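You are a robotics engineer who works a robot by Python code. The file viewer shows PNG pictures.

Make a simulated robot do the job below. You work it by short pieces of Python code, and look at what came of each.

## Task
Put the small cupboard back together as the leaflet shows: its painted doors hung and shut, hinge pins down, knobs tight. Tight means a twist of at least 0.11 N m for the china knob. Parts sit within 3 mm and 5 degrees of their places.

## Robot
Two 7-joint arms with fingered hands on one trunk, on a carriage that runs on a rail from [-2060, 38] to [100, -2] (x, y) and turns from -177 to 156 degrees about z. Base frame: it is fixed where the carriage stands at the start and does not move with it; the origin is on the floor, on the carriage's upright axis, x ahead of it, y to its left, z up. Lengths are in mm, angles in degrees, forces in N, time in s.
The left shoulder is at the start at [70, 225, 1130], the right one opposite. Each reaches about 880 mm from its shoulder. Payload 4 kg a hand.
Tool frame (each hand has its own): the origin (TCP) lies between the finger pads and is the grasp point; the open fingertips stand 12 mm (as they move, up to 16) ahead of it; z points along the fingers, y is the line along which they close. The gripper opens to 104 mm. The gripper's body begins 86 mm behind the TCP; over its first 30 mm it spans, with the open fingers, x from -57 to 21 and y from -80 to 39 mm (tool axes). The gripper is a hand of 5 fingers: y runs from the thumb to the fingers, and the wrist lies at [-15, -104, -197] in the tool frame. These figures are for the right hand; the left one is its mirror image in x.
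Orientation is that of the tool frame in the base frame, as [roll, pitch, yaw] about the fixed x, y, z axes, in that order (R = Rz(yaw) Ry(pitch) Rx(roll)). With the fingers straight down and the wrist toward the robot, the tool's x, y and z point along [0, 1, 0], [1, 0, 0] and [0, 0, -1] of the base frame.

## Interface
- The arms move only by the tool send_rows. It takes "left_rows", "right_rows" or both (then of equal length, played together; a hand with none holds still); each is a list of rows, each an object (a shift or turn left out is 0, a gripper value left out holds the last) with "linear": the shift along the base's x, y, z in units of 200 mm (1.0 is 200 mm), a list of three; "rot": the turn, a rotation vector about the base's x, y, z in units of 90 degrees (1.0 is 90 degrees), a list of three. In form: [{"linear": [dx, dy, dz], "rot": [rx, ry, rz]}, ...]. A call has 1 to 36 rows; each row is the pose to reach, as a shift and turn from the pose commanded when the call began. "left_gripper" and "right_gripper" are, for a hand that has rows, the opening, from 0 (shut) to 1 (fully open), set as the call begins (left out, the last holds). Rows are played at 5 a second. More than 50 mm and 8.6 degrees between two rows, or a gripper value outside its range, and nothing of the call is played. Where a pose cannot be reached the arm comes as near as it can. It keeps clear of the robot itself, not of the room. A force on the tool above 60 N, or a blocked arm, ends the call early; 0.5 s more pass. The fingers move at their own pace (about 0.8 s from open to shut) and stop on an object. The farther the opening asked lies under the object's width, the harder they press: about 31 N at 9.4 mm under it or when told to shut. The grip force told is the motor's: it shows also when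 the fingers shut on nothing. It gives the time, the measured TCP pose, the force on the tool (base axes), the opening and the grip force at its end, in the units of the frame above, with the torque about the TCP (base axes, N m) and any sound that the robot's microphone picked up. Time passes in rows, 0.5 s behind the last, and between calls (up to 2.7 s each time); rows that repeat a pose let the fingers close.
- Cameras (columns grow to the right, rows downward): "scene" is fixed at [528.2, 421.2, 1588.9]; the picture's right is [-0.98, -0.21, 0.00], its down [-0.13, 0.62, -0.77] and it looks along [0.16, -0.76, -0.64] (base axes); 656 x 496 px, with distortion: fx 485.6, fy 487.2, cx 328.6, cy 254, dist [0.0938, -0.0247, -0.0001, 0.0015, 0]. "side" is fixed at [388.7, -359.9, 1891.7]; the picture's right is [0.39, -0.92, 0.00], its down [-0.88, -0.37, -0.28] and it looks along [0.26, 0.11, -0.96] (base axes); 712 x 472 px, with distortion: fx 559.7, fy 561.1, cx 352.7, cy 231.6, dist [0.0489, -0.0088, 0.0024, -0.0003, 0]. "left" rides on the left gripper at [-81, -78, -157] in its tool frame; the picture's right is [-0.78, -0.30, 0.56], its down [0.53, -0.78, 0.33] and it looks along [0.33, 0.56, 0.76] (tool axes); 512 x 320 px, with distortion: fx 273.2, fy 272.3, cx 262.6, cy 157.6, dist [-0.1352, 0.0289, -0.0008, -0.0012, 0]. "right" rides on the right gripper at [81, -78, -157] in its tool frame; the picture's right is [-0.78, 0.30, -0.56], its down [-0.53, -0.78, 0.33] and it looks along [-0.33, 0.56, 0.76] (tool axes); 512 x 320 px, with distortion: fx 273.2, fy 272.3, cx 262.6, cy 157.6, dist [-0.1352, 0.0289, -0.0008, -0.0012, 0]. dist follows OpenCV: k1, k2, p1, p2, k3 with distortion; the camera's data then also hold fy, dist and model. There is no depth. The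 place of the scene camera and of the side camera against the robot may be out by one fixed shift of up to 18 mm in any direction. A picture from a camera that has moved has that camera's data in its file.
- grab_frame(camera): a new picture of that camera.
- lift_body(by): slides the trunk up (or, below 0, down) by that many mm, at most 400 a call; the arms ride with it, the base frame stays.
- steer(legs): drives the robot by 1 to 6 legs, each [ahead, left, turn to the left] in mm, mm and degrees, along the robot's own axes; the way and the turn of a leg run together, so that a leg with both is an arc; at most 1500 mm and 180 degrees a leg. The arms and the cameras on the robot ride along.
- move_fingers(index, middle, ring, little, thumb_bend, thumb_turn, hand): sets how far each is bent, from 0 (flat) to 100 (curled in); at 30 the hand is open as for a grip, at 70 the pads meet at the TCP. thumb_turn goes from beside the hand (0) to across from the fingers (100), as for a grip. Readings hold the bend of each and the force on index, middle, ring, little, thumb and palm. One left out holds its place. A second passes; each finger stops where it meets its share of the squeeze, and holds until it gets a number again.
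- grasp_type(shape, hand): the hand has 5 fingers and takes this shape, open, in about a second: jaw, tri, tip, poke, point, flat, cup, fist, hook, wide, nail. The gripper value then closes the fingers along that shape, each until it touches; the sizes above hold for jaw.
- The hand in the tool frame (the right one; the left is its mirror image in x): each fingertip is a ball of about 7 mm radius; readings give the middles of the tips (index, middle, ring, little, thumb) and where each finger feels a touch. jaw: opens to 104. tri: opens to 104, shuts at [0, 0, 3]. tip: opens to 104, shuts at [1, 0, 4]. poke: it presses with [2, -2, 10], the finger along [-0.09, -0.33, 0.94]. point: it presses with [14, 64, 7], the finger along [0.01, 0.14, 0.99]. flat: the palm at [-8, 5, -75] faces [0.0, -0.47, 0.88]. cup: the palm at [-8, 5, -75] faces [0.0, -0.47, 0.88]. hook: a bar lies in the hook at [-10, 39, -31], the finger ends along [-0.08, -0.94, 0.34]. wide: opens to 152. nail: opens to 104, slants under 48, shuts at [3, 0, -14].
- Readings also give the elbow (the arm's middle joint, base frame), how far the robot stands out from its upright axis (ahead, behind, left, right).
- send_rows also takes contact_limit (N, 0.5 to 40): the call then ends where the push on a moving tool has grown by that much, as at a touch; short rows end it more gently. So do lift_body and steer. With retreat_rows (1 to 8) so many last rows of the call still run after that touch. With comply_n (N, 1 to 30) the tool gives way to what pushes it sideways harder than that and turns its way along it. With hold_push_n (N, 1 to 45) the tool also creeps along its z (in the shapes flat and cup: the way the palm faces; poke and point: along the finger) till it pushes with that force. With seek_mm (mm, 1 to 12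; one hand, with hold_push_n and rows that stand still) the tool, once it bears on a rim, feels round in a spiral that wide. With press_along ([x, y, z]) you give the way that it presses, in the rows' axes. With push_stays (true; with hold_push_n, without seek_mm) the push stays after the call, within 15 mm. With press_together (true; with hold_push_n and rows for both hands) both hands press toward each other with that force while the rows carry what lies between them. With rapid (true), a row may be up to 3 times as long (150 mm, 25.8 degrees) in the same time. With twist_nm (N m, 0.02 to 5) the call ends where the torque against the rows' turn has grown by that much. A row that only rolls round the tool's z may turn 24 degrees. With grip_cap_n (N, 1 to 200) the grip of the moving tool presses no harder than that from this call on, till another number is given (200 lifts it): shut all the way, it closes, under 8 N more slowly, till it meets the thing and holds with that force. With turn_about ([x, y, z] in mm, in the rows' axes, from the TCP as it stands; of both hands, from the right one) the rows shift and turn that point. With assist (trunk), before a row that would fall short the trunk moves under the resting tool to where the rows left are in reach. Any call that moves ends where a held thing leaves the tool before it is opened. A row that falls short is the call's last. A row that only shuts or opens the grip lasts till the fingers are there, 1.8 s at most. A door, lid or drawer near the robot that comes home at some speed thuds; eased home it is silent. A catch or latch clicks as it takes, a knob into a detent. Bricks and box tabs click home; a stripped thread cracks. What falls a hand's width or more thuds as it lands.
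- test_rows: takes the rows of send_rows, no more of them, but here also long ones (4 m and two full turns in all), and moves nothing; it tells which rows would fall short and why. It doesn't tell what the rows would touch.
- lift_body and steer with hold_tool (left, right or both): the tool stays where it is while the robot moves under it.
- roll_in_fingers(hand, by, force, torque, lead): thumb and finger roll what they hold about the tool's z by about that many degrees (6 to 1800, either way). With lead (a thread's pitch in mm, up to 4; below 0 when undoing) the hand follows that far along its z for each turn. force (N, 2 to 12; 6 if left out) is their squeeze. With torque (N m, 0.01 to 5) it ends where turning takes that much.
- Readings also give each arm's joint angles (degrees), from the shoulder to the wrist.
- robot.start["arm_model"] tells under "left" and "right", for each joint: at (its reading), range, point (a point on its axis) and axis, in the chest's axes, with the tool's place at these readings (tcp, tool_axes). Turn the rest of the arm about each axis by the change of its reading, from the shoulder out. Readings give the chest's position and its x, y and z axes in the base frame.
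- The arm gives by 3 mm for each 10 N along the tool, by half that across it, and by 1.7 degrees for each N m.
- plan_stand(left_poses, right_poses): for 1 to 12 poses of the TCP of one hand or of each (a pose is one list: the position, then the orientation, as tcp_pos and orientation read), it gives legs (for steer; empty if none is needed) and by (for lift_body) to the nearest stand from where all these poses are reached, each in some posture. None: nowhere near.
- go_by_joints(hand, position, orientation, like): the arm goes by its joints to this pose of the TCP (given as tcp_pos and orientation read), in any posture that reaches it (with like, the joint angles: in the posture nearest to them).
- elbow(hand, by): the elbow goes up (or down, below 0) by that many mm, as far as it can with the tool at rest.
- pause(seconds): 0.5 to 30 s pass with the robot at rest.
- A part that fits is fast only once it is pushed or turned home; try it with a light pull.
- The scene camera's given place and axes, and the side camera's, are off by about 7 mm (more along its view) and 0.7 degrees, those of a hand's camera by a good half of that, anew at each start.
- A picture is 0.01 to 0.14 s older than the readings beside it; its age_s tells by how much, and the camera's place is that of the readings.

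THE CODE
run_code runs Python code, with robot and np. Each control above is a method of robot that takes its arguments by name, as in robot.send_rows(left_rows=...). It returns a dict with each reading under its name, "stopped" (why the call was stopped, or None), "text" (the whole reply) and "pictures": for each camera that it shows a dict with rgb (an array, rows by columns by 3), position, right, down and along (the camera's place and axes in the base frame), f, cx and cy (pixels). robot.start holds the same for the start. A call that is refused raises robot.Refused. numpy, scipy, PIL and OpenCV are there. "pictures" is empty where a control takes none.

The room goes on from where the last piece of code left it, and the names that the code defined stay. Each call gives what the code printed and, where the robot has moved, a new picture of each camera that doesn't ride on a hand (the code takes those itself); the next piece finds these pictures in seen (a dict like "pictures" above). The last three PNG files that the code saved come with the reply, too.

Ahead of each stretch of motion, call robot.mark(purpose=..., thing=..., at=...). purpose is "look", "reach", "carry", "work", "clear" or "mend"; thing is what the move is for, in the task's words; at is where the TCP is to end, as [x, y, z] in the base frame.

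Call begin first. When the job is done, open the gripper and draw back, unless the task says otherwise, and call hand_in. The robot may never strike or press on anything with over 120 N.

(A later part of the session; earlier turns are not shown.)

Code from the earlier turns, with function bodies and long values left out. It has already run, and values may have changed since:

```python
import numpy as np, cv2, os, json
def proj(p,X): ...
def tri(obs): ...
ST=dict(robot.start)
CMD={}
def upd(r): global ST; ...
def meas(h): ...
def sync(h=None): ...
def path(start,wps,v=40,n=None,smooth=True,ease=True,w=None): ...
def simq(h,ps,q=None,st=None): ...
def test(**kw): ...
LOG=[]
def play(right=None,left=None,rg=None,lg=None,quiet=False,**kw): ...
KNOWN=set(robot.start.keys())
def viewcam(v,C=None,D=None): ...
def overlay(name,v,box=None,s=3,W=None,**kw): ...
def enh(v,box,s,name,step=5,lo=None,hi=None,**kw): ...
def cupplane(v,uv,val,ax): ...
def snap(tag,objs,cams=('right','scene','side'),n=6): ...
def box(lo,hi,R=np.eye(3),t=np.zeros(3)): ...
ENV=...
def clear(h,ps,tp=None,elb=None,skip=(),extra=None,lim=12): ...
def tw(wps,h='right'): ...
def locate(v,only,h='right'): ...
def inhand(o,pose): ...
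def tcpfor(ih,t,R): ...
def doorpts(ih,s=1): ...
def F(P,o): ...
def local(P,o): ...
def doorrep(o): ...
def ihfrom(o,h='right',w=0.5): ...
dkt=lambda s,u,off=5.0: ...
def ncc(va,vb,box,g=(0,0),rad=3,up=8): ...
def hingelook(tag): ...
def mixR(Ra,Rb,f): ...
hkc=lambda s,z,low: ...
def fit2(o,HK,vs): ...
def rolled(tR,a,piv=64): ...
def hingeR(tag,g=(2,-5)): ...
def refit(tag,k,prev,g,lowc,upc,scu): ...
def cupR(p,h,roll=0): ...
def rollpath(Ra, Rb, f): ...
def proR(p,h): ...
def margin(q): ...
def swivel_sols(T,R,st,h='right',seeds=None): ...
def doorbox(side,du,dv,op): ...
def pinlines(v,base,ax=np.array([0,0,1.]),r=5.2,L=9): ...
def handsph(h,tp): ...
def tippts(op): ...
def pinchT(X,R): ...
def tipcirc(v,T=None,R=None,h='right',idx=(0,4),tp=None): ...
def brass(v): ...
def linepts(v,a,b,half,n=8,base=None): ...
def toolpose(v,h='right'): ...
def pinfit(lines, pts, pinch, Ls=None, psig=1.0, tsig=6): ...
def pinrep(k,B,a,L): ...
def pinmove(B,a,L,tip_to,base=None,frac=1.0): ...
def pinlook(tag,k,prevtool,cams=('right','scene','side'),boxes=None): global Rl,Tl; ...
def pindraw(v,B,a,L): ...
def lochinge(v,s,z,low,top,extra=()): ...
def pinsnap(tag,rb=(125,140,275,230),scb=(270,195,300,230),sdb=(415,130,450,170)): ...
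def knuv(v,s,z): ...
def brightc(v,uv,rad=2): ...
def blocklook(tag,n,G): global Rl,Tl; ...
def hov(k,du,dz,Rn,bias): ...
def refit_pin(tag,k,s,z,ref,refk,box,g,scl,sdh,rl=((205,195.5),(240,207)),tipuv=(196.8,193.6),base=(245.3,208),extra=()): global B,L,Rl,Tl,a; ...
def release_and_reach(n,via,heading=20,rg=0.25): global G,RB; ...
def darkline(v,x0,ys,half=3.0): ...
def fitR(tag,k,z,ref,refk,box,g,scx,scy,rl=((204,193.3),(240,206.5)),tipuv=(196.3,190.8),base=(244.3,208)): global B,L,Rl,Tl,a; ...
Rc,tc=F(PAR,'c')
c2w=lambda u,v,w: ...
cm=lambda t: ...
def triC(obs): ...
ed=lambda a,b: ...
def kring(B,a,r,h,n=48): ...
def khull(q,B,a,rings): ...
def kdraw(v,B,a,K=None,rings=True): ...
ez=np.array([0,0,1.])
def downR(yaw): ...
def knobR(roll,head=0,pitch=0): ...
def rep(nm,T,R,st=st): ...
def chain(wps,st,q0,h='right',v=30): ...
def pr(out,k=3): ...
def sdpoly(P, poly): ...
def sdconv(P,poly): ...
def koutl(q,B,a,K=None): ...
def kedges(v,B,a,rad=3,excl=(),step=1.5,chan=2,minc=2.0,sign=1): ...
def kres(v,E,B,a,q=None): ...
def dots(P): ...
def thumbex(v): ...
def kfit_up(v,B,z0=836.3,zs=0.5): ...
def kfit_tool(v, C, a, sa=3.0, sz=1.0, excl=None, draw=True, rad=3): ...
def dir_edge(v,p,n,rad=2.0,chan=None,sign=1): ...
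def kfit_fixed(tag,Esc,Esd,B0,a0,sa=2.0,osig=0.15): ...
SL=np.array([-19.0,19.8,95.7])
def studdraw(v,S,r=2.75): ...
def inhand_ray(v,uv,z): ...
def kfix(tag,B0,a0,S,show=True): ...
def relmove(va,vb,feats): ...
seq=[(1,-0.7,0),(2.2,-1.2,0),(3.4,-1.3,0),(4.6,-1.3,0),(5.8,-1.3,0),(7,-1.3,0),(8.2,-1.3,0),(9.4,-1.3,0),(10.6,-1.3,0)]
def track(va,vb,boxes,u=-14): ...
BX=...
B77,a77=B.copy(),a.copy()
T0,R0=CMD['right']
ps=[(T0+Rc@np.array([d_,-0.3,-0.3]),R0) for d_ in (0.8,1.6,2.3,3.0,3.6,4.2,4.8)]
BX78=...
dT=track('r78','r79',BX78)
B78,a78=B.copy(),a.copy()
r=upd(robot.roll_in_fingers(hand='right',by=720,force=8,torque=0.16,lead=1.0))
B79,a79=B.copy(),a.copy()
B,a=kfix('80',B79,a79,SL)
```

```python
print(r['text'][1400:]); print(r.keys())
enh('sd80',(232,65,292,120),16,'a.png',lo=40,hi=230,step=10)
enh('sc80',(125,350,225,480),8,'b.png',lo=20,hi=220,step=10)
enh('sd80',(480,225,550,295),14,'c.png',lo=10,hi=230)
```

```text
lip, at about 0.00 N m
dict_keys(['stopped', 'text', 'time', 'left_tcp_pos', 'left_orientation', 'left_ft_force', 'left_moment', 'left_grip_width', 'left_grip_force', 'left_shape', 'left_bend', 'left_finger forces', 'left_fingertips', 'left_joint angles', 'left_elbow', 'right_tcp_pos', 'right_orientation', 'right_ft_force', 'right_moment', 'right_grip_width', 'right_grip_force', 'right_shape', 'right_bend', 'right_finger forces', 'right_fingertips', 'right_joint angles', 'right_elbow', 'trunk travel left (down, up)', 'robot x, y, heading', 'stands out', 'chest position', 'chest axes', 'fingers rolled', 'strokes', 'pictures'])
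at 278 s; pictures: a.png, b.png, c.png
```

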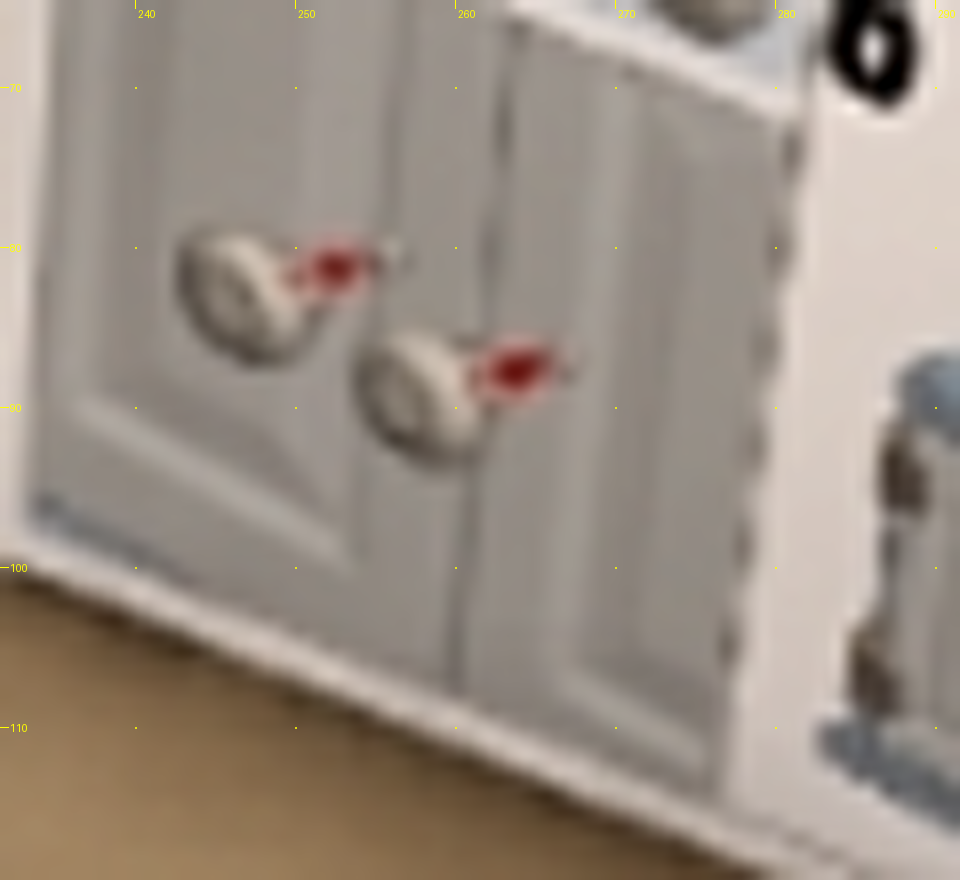

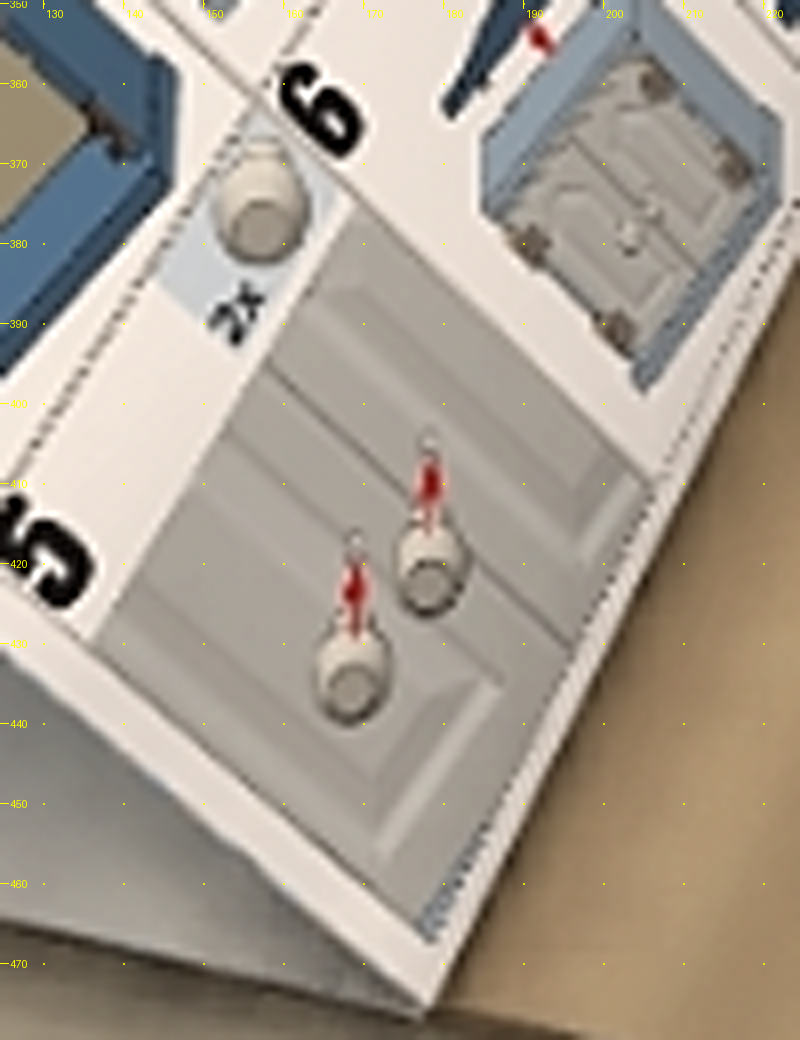

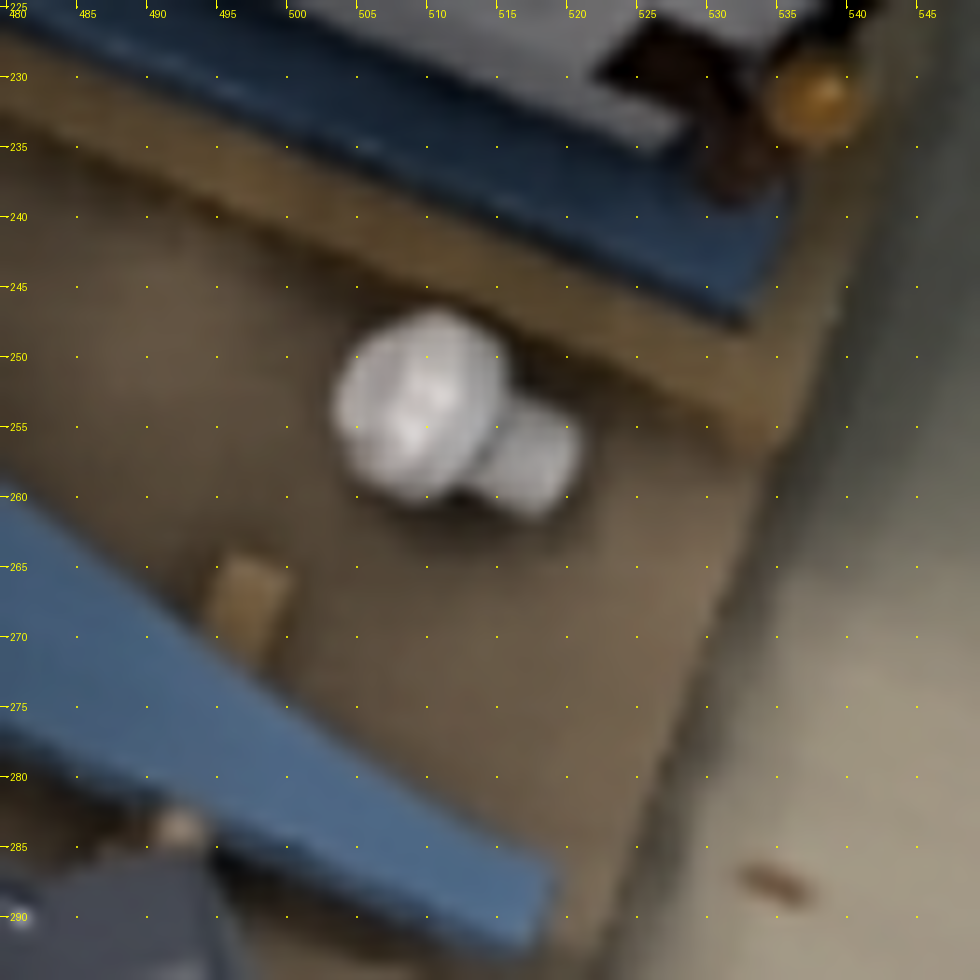

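```python
sync('right'); T0,R0=CMD['right']
RK1=downR(15); K1=np.array([646.8,-255.0,859.6])
Rm=cupR(35,15,180)
wp=[(T0+Rc@np.array([-25,0,0]),R0),(T0+[-70,40,5],mixR(R0,Rm,0.55)),(K1+[30,-70,95],mixR(Rm,RK1,0.35)),(K1+[0,-5,45],mixR(Rm,RK1,0.95)),(K1+[0,0,24],RK1)]
ps=path(CMD['right'],wp,v=34,w=8)
print(len(ps),clear('right',ps,tp=tippts(36))); test(right=ps)
o=simq('right',ps); pr(o,4)
for roll in(0,15,30,45):
    Rk=knobR(roll); Tk=c2w(-58,20,96)
    wp2=[(K1+[0,0,35],RK1),(K1+[20,-60,95],mixR(Rm,RK1,0.45)),(Tk+[-70,50,10],mixR(Rm,knobR(120),0.6)),(Tk+[-30,10,0],knobR((100+roll)/2)),(Tk,Rk)]
    p2=path((K1,RK1),wp2,v=34,w=8); o2=simq('right',p2,o[-1][0]); print(roll,len(p2),clear('right',p2,skip=('k1',),elb=[x[2][3] for x in o2])); pr(o2[-9:],4)
    print(tw([ps[k] for k in range(3,len(ps),4)]+[p2[k] for k in range(2,len(p2),3)]+[p2[-1]]))
```

```text
27 {'block': (11.3, 'th', 26)}
every row is in reach
right fingertips at the last pose, as now bent (base frame): [[674.0, -248.0, 880.0], [645.0, -264.0, 931.0], [646.0, -280.0, 940.0], [648.0, -291.0, 946.0], [619.0, -263.0, 881.0]]
   0 [-35, 74, 31, 111, 39, -49, -142] 0.0 [271, -532, 1052]
   4 [-33, 68, 42, 113, 67, -60, -143] 0.0 [252, -527, 1027]
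   8 [-25, 66, 42, 109, 87, -67, -131] 0.0 [262, -520, 1011]
   12 [-21, 63, 40, 111, 90, -66, -100] 0.0 [264, -511, 991]
   16 [-18, 58, 38, 115, 88, -62, -69] 0.0 [260, -499, 965]
   20 [-16, 61, 32, 124, 69, -64, -21] 0.0 [272, -505, 981]
   24 [-5, 68, 12, 126, 57, -72, 23] 0.0 [310, -509, 1009]
   26 [-1, 68, 4, 124, 54, -72, 31] 0.0 [318, -506, 1007]
0 38 {'block': (6.5, 'th', 0)}
   0 [-39, 74, 27, 123, 14, -66, -142] 0.0 [268, -533, 1057]
   4 [-41, 103, 4, 118, -1, -79, -125] 0.0 [368, -509, 1176]
   8 [-57, 119, 4, 111, -2, -91, -123] 0.0 [440, -455, 1206]
every row is in reach
15 36 {'block': (6.5, 'th', 0)}
   0 [-37, 69, 33, 123, 27, -63, -144] 0.0 [252, -529, 1035]
   4 [-37, 84, 16, 119, 3, -71, -138] 0.0 [304, -533, 1096]
   8 [-49, 112, 5, 113, 0, -82, -120] 0.0 [409, -480, 1203]
every row is in reach
30 34 {'block': (6.5, 'th', 0)}
   0 [-35, 65, 38, 122, 41, -62, -145] 0.0 [239, -524, 1015]
   4 [-38, 76, 26, 120, 13, -64, -142] 0.0 [274, -533, 1061]
   8 [-39, 102, 5, 115, 3, -73, -123] 0.0 [364, -511, 1175]
every row is in reach
45 32 {'block': (6.5, 'th', 0)}
   0 [-32, 61, 42, 120, 55, -62, -146] 0.0 [231, -516, 995]
   4 [-37, 69, 32, 121, 25, -59, -144] 0.0 [251, -529, 1033]
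   8 [-34, 85, 15, 116, 9, -65, -136] 0.0 [310, -532, 1102]
every row is in reach
at 278 s; pictures: scene, side
```

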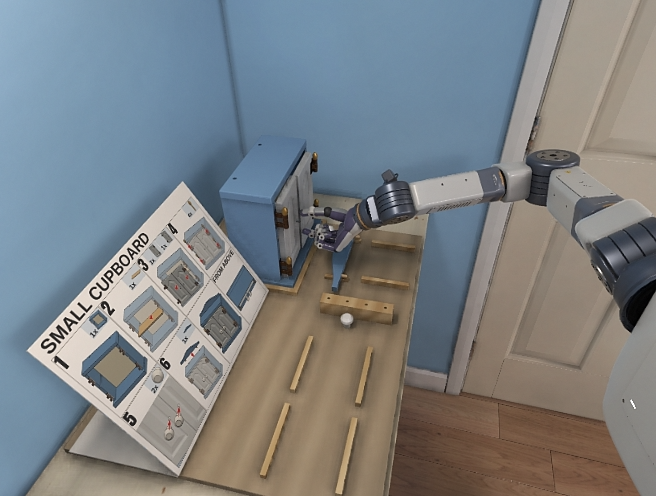

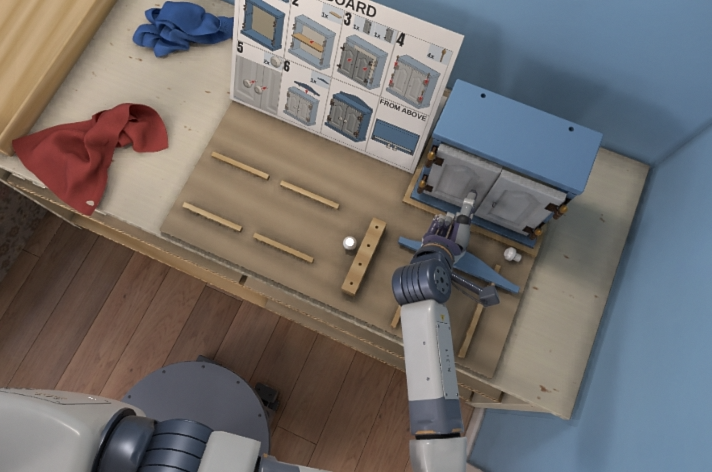

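```python
RK1=downR(10)
ps1=[(T0+Rc@np.array([d_,0,0]),R0) for d_ in(-6,-18,-30)]
robot.mark(purpose='clear',thing='left door',at=[float(x) for x in ps1[-1][0]])
r=play(right=ps1,rg=0.35,grip_cap_n=7)
wp=[(T0+[-70,40,5],mixR(R0,Rm,0.55)),(K1+[30,-70,95],mixR(Rm,RK1,0.35)),(K1+[0,-5,45],mixR(Rm,RK1,0.95)),(K1+[0,0,24],RK1)]
ps=path(CMD['right'],wp,v=34,w=8.2)
print(len(ps),clear('right',ps,tp=tippts(36)))
robot.mark(purpose='reach',thing='china knob',at=[float(x) for x in K1])
r=play(right=ps)
print(ST['right_fingertips'])
vs=snap('81','ck')
B1=np.array([646.8,-255.0,836.3]); Tl,Rl=toolpose('r81')
enh('r81',(150,120,330,280),6,'a.png',lo=0,hi=220,lines=kdraw('r81',B1,ez)+tipcirc('r81'))
overlay('b.png','r81',s=2)
enh('sc81',(325,290,370,340),18,'c.png',lo=10,hi=220,lines=kdraw('sc81',B1,ez,rings=False)+tipcirc('sc81'))
```

```text
right t 279.1 stopped: None | tcp [ 750.3 -439.1  947.2] err [ 1.9 -1.4 -1.6] [ 0.2  0.2 -0. ] | F [-0.9, -0.1, -0.2] M [0.01, 0.0, -0.01] | w 35.8 0.0 [0.0, 0.1, 0.1, 0.0, 0.1, 0.0] 
    q [-37.0, 69.9, 35.1, 113.5, 39.3, -50.4, -144.9] elbow [256.3, -527.6, 1037.4] chest z 1132.5
   * right joints allow a turn about the tool's z of : [300.0, -100.0]
27 {}
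right t 285.2 stopped: None | tcp [ 647.2 -255.   883.6] err [0.4 0.  0. ] [-0.2 -0.3  0.1] | F [-0.3, 0.9, -0.9] M [-0.02, 0.02, 0.02] | w 35.8 0.0 [0.1, 0.1, 0.0, 0.1, 0.0, 0.0] 
    q [-20.8, 95.0, 8.4, 125.8, 55.4, -52.2, 55.9] elbow [338.2, -523.2, 1151.9] chest z 1128.8
   * right joints allow a turn about the tool's z of : [130.0, -200.0]
[[0.1, 24.6, 4.5], [-9.0, -3.8, -47.6], [-25.0, -7.1, -54.7], [-37.2, -8.5, -61.4], [0.1, -25.6, 2.7]]
at 285 s; pictures: scene, side, a.png, b.png, c.png
```

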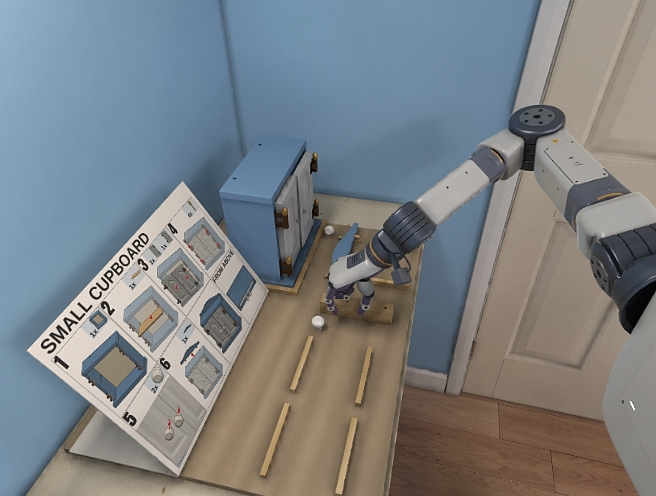

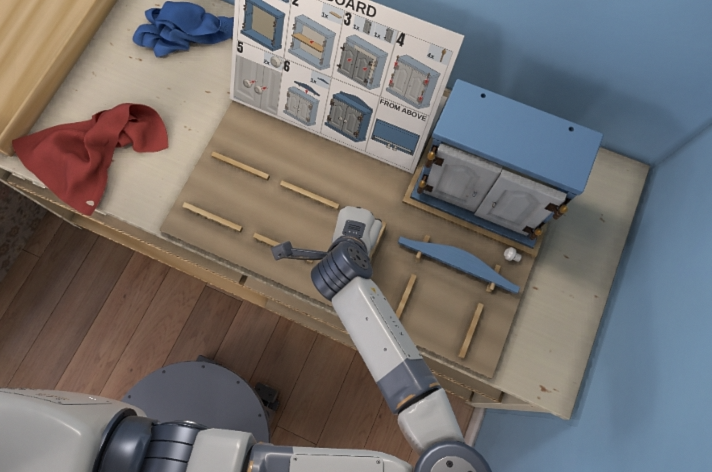

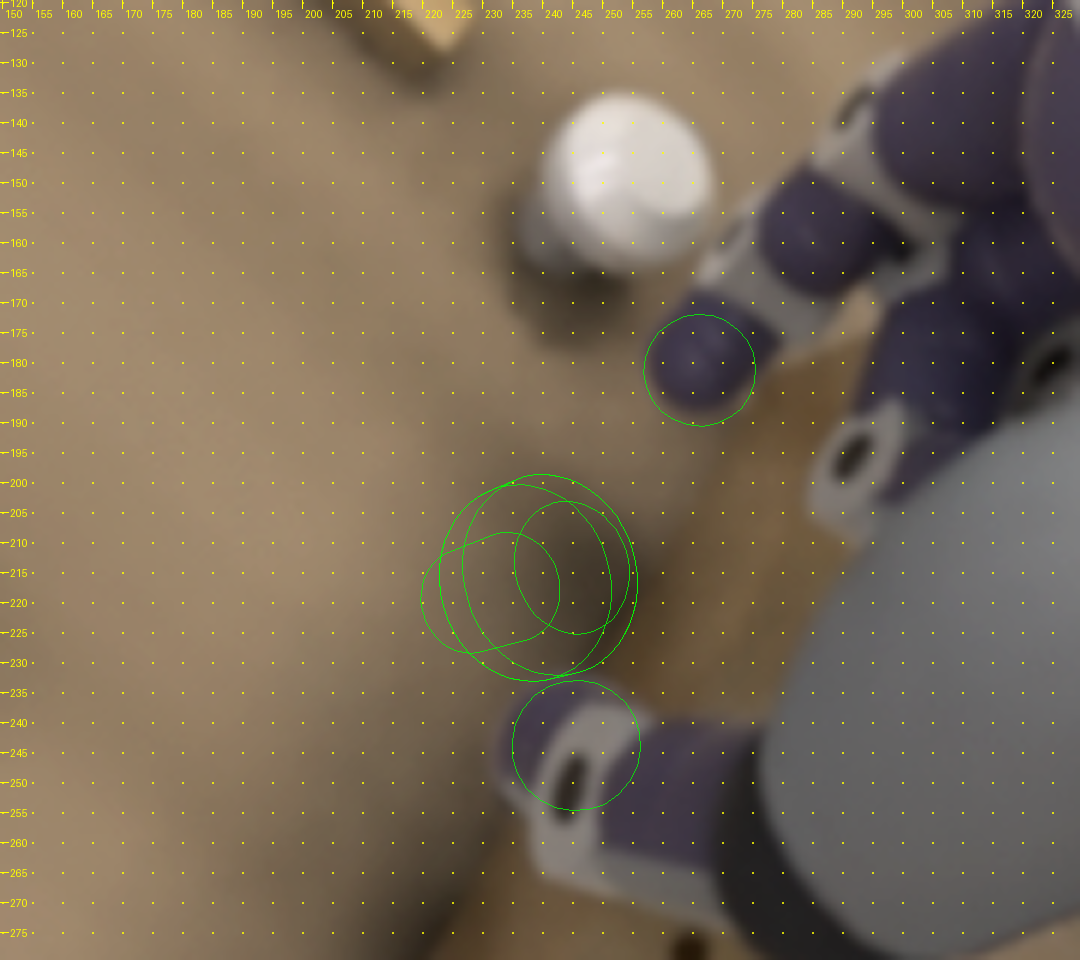

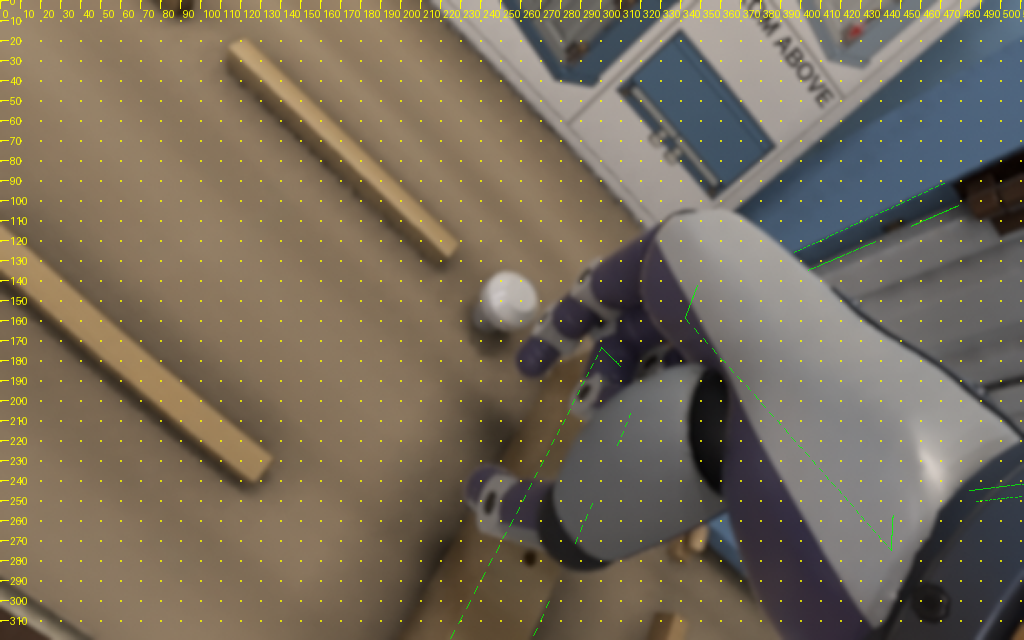

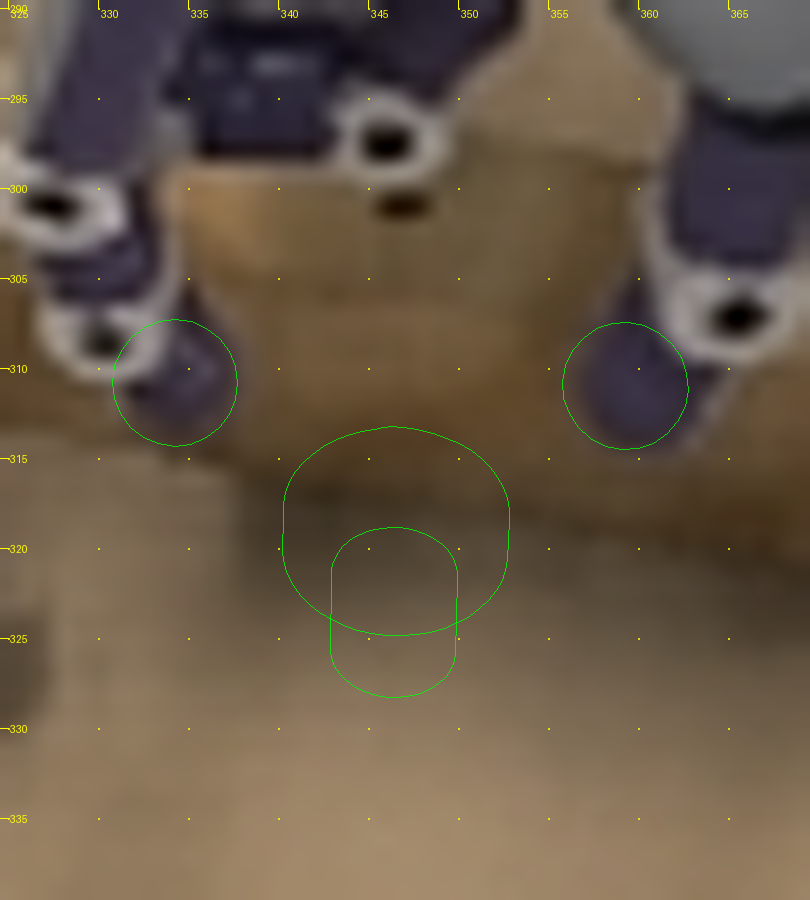

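```python
print(LOG[-1]['text'][-600:])
X,res=tri([(viewcam('r81'),np.array([254,150.])),(viewcam('sc81'),np.array([318,322.]))]); print(X,res)
Tl,Rl=locate('r81',only='k')
B,E=kfit_up('r81',np.r_[X[:2],836.3])
enh('r81',(220,120,290,190),14,'a.png',lo=0,hi=240,lines=koutl(viewcam('r81'),B,ez)+dots(E))
enh('sc81',(300,305,340,345),22,'c.png',lo=10,hi=240,lines=koutl(viewcam('sc81'),B,ez))
enh('sc81',(315,215,350,250),24,'b.png',lo=10,hi=240)
```

```text
6.0, 100.0]
right_finger forces: [0.1, 0.1, 0.0, 0.1, 0.0, 0.0]
right_fingertips: [[0.1, 24.6, 4.5], [-9.0, -3.8, -47.6], [-25.0, -7.1, -54.7], [-37.2, -8.5, -61.4], [0.1, -25.6, 2.7]]
right_joint angles: [-20.8, 95.0, 8.4, 125.8, 55.4, -52.2, 55.9]
right_elbow: [338.2, -523.2, 1151.9]
right joints allow a turn about the tool's z of: [130.0, -200.0]
trunk travel left (down, up): [-627.0, 313.0]
robot x, y, heading: [96.7, -4.4, 14.7]
stands out: [572.0, 2322.0, 771.0, 634.0]
chest position: [97.8, -1.9, 1128.8]
chest axes: [[0.9669, 0.2551, 0.0001], [-0.2551, 0.9669, 0.0], [-0.0001, 0.0, 1.0]]
[ 702.02170686 -234.34214162  857.50520756] [array([-0.8,  0.2]), array([-0.2, -0.3])]
located [ 646.82 -255.79  884.29] cmd [ 646.8 -255.   883.6] read [647.2, -255.0, 883.6] rot vs cmd [-0.27 -0.3   0.12] VD [ 0.86  0.61  0.09  0.03 -0.06 -0.03]
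[ 704.31 -236.97  836.28   -0.2 ] 58 0.46 band in tool [ 8.58 59.78 28.42]
at 285 s; pictures: a.png, c.png, b.png
```

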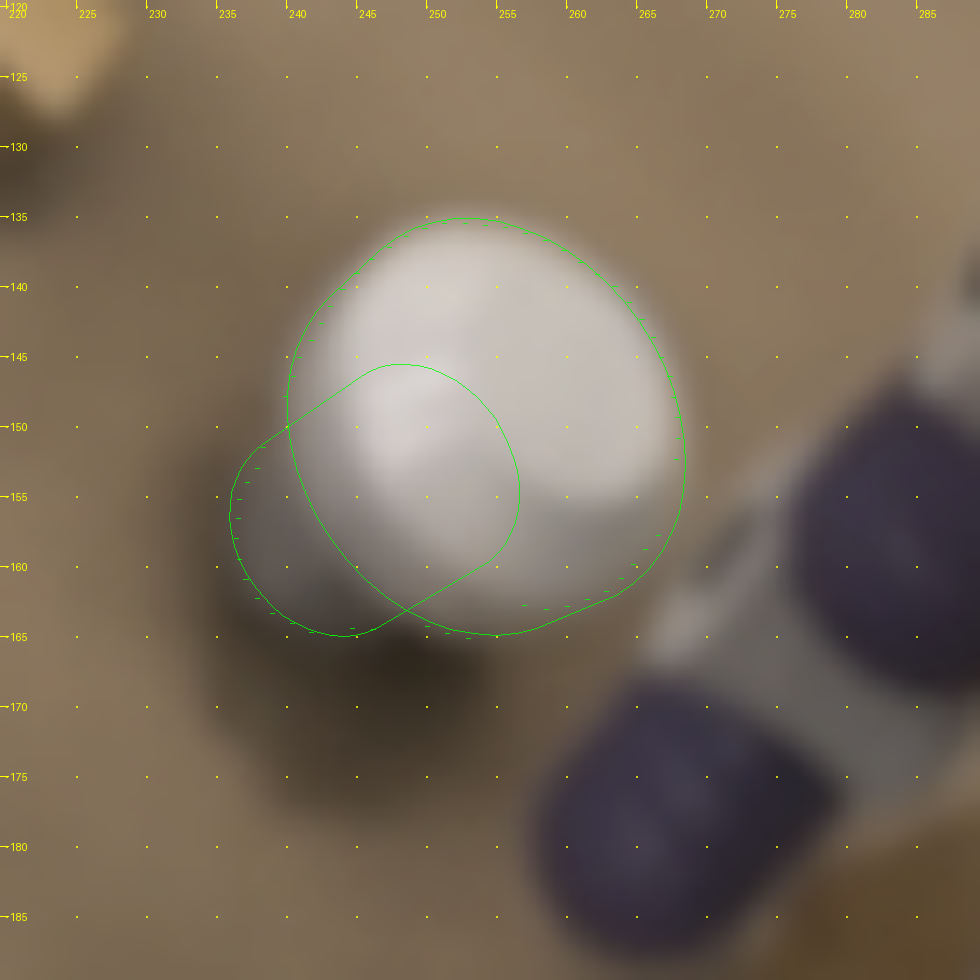

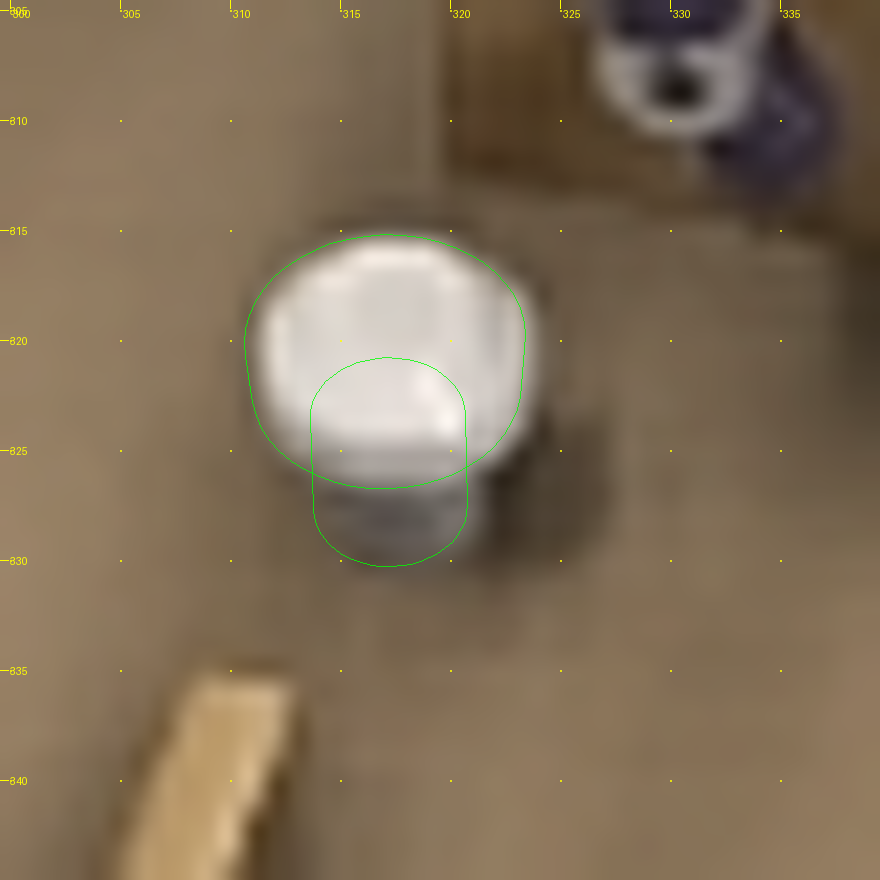

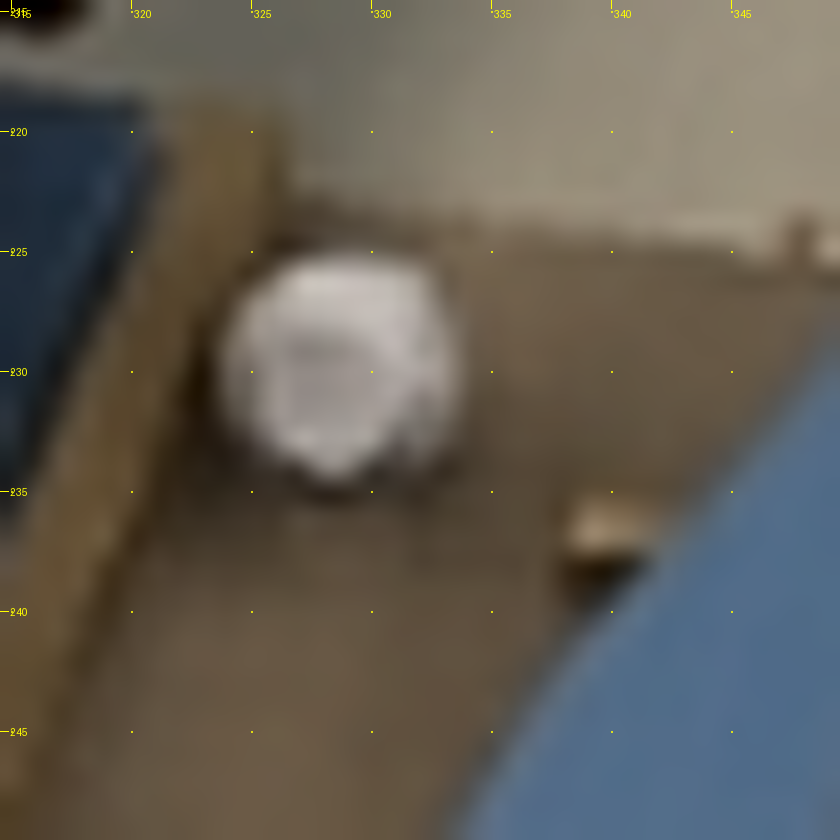

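```python
T0,R0=CMD['right']; Bk=B.copy()
dl=Rl@np.array([8.6-0.6,59.6+0.3,28.4-4.0])
Tn=T0+dl
ps=path(CMD['right'],[(T0+[dl[0]*0.7,dl[1]*0.7,3],R0),(T0+[dl[0],dl[1],-3],R0),(Tn,R0)],v=13)
print(len(ps)); robot.mark(purpose='reach',thing='china knob',at=[float(x) for x in Tn])
r=play(right=ps)
vs=snap('82','ck')
Tl,Rl=locate('r82',only='k')
B,E=kfit_up('r82',Bk)
enh('r82',(215,160,300,265),9,'a.png',lo=0,hi=200,lines=koutl(viewcam('r82'),B,ez)+dots(E)+tipcirc('r82',Tl,Rl))
enh('sc82',(295,300,340,340),20,'c.png',lo=10,hi=220,lines=koutl(viewcam('sc82'),B,ez)+tipcirc('sc82',Tl,Rl))
```

```text
9
right t 287.4 stopped: None | tcp [ 704.3 -237.7  859.3] err [-0.2 -1.  -0.1] [-0.2 -0.3 -0.3] | F [0.3, -0.4, -0.5] M [-0.01, -0.05, 0.02] | w 35.8 0.0 [0.1, 0.0, 0.1, 0.1, 0.1, 0.1] 
    q [-44.8, 113.9, 20.6, 114.5, 53.7, -37.2, 70.3] elbow [412.2, -471.8, 1217.1] chest z 1128.8
   * right joints allow a turn about the tool's z of : [130.0, -20.0]
located [ 704.68 -237.16  859.86] cmd [ 704.49 -236.71  859.42] read [704.3, -237.7, 859.3] rot vs cmd [-0.27 -0.33 -0.27] VD [ 0.11 -0.05 -0.13  0.   -0.01  0.  ]
[ 705.06 -236.72  836.28    0.1 ] 73 0.34 band in tool [0.4  0.43 3.78]
at 287 s; pictures: scene, side, a.png, c.png
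```

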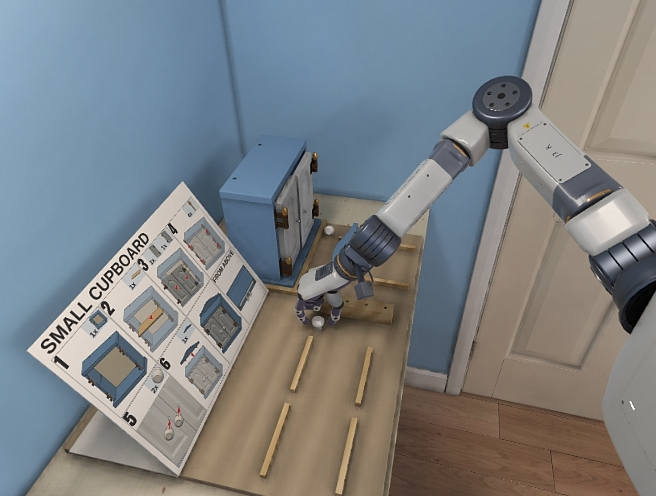

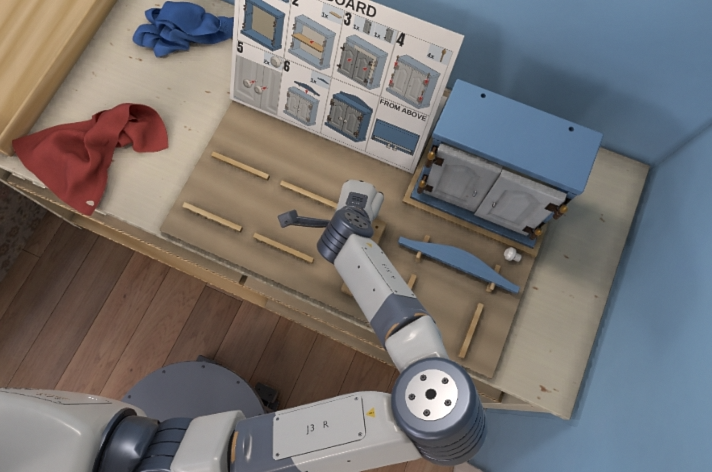

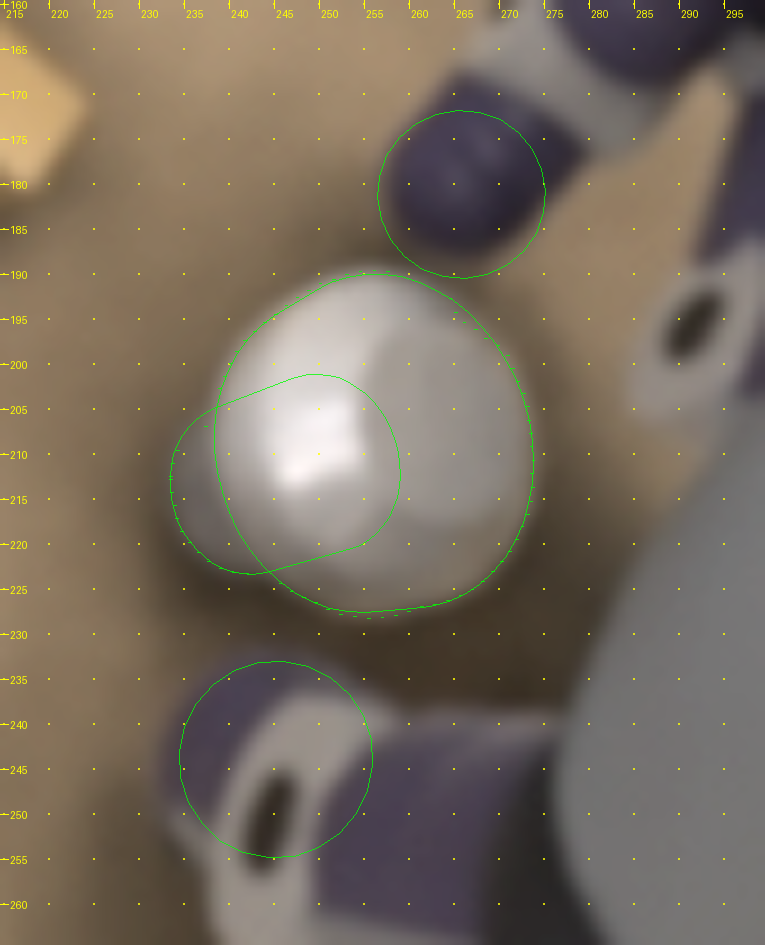

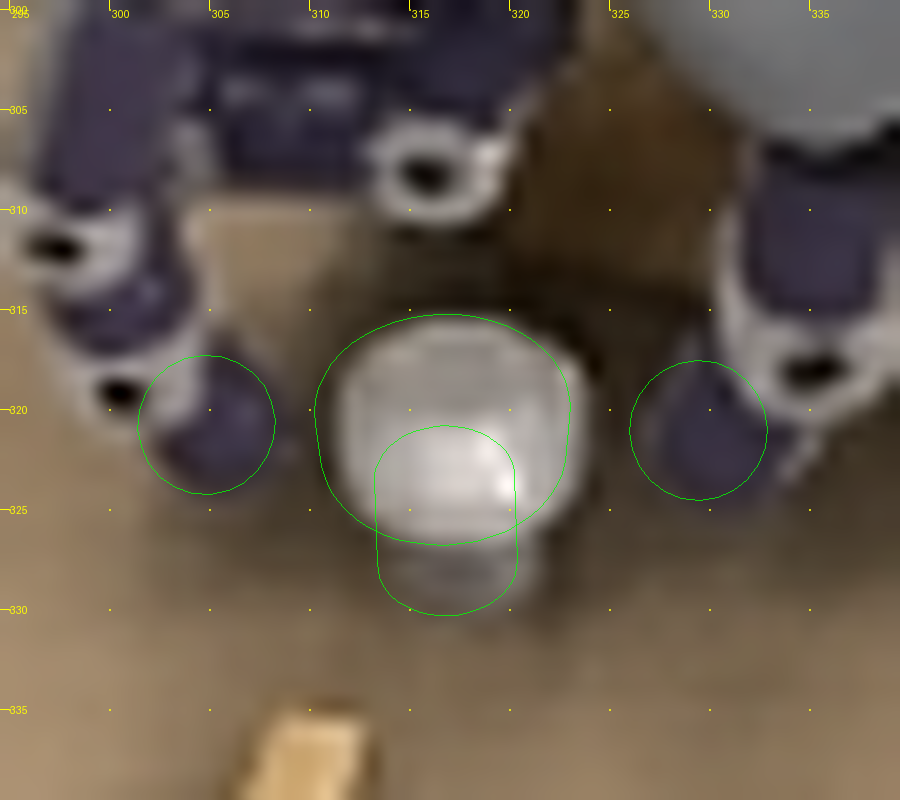

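```python
T0,R0=CMD['right']
Tn=T0+Rl@np.array([0,1.0,0])
robot.mark(purpose='reach',thing='china knob',at=[float(x) for x in Tn])
r=play(right=[(Tn,R0)]*4,rg=0.0,grip_cap_n=7)
print(ST['right_fingertips'])
vs=snap('83','ck')
Ck,ak=kfit_tool('r83',np.array([0.5,-1.5,4.0]),np.array([0,0,-1.]))
Tl,Rl=toolpose('r83')
enh('sc83',(295,300,340,340),20,'c.png',lo=10,hi=220,lines=koutl(viewcam('sc83'),Tl+Rl@(Ck-19.8*ak),Rl@ak)+tipcirc('sc83',Tl,Rl))
```

```text
right t 288.6 stopped: None | tcp [ 704.9 -237.   858.9] err [-0.6 -0.5 -0.5] [-0.2 -0.3 -0.3] | F [0.0, 0.2, 0.5] M [-0.02, 0.02, 0.0] | w 22.6 6.4 [5.5, 0.0, 0.0, 0.1, 5.5, 0.0] 
    q [-45.0, 114.1, 20.7, 114.3, 53.8, -37.1, 70.3] elbow [413.7, -467.6, 1218.6] chest z 1128.8
   * left_mean force : [-0.21, -0.02, -0.34]
   * right_mean force : [0.17, 0.09, 0.24]
   * right_touch : [[-0.2, 12.1, 4.1], None, None, None, [0.6, -12.8, 3.9]]
   * right joints allow a turn about the tool's z of : [130.0, -20.0]
[[-0.5, 17.7, 3.6], [-8.6, -3.9, -49.9], [-25.3, -6.3, -58.5], [-35.6, -8.3, -65.1], [0.6, -17.6, 2.3]]
band in tool [ 0.51 -0.18  3.75] mouth in tool [ 0.16 -1.2  23.52] tilt of mouth dir (x,y) deg [-1.  -2.9] n 64 off 0.11 rms 0.4
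at 289 s; pictures: scene, side, a.png, c.png
```

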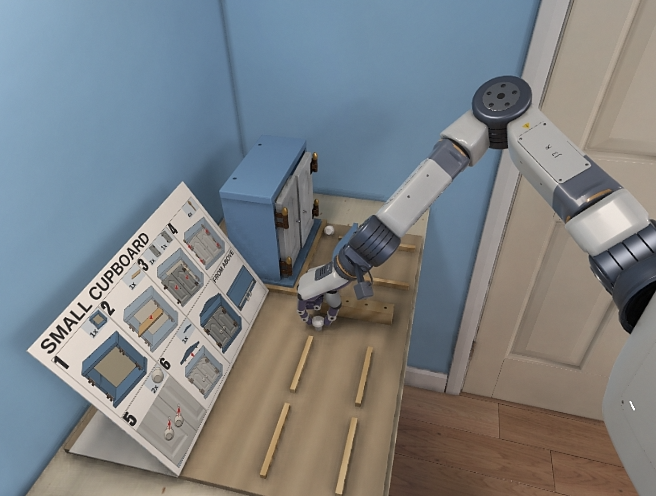

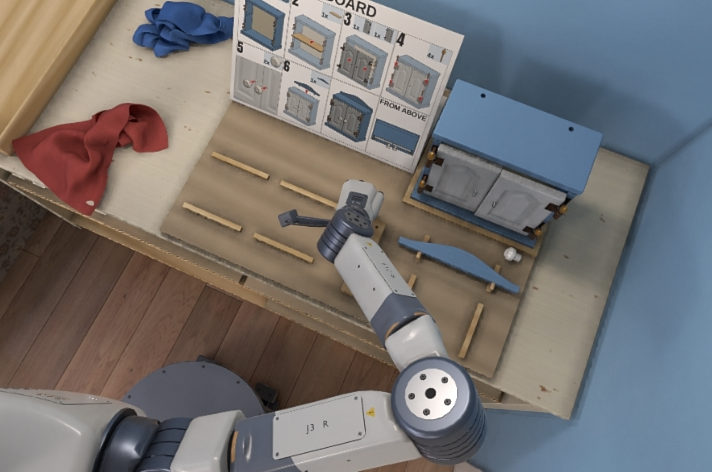

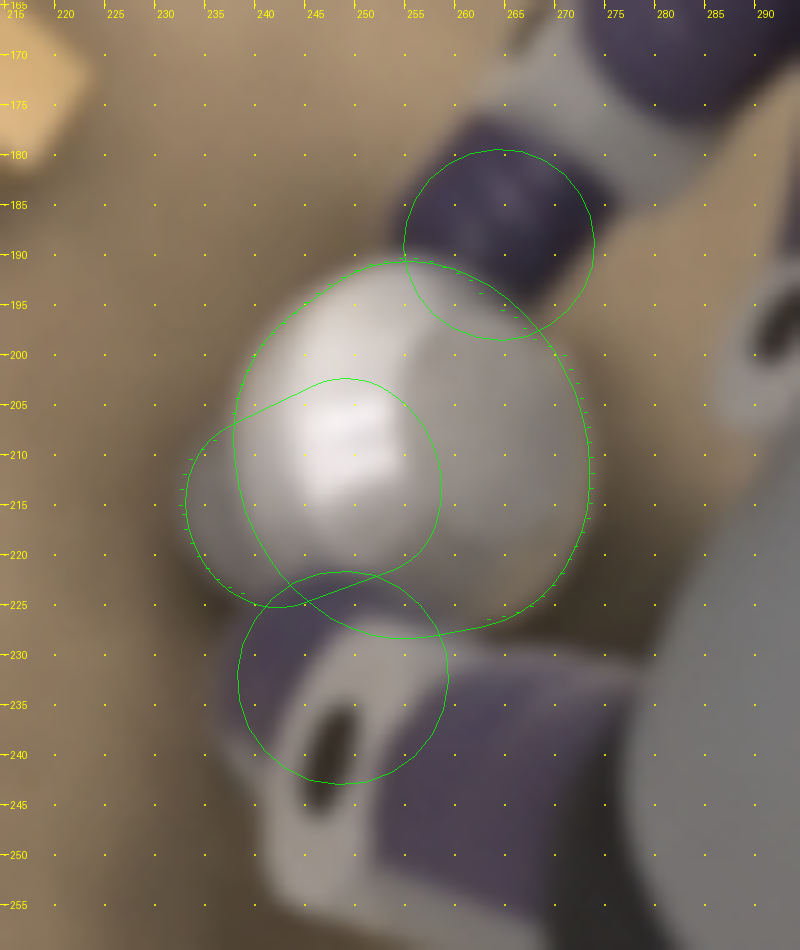

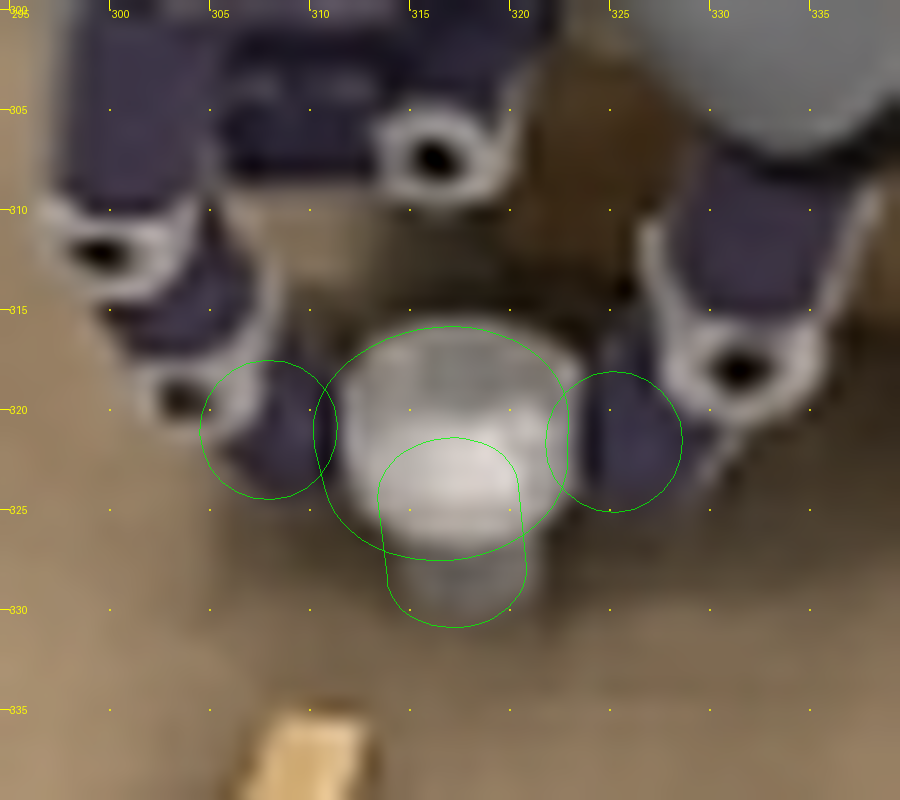

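```python
ENV.pop('k1',None); ENV['kf']=box((736,-570,836),(768,-535,862))
T0,R0=CMD['right']
ak=np.array([0.015,0.035,-1.]); ak/=np.linalg.norm(ak)
Rk=knobR(20); Mk=Ck-19.8*ak; Tk=c2w(-34,19.8,95.0)-Rk@Mk
wp2=[(T0+[0,0,35],R0),(T0+[-15,-60,100],mixR(Rm,RK1,0.55)),(Tk+[-70,70,15],mixR(Rm,knobR(120),0.3)),(Tk+[-45,25,5],knobR(100)),(Tk+[-20,5,0],knobR(50)),(Tk,Rk)]
p2=path(CMD['right'],wp2,v=34,w=8.4); o2=simq('right',p2); print(len(p2),clear('right',p2,elb=[x[2][3] for x in o2])); pr(o2,4)
if len(p2)<=36: test(right=p2)
```

```text
35 {}
   0 [-42, 115, 19, 114, 59, -37, 67] 0.0 [410, -469, 1230]
   4 [-7, 104, -3, 120, 64, -34, 29] 0.0 [334, -516, 1207]
   8 [-9, 134, -31, 119, 87, 19, -11] 0.0 [336, -433, 1354]
   12 [-4, 131, -39, 115, 59, 28, -22] 0.0 [319, -454, 1339]
   16 [0, 128, -44, 110, 40, 33, -38] 0.0 [307, -469, 1326]
   20 [9, 123, -45, 117, 30, 4, -59] 0.0 [283, -492, 1300]
   24 [14, 114, -47, 121, 14, -23, -76] 0.0 [285, -515, 1252]
   28 [-7, 111, -28, 121, 13, -50, -97] 0.0 [333, -507, 1239]
   32 [-37, 108, -2, 116, 4, -74, -117] 0.0 [380, -497, 1200]
   34 [-45, 113, 1, 114, 3, -79, -117] 0.0 [405, -480, 1209]
every row is in reach
right fingertips at the last pose, as now bent (base frame): [[757.0, -452.0, 944.0], [704.0, -428.0, 943.0], [695.0, -420.0, 929.0], [689.0, -415.0, 920.0], [756.0, -419.0, 956.0]]
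at 289 s; pictures: scene, side
```

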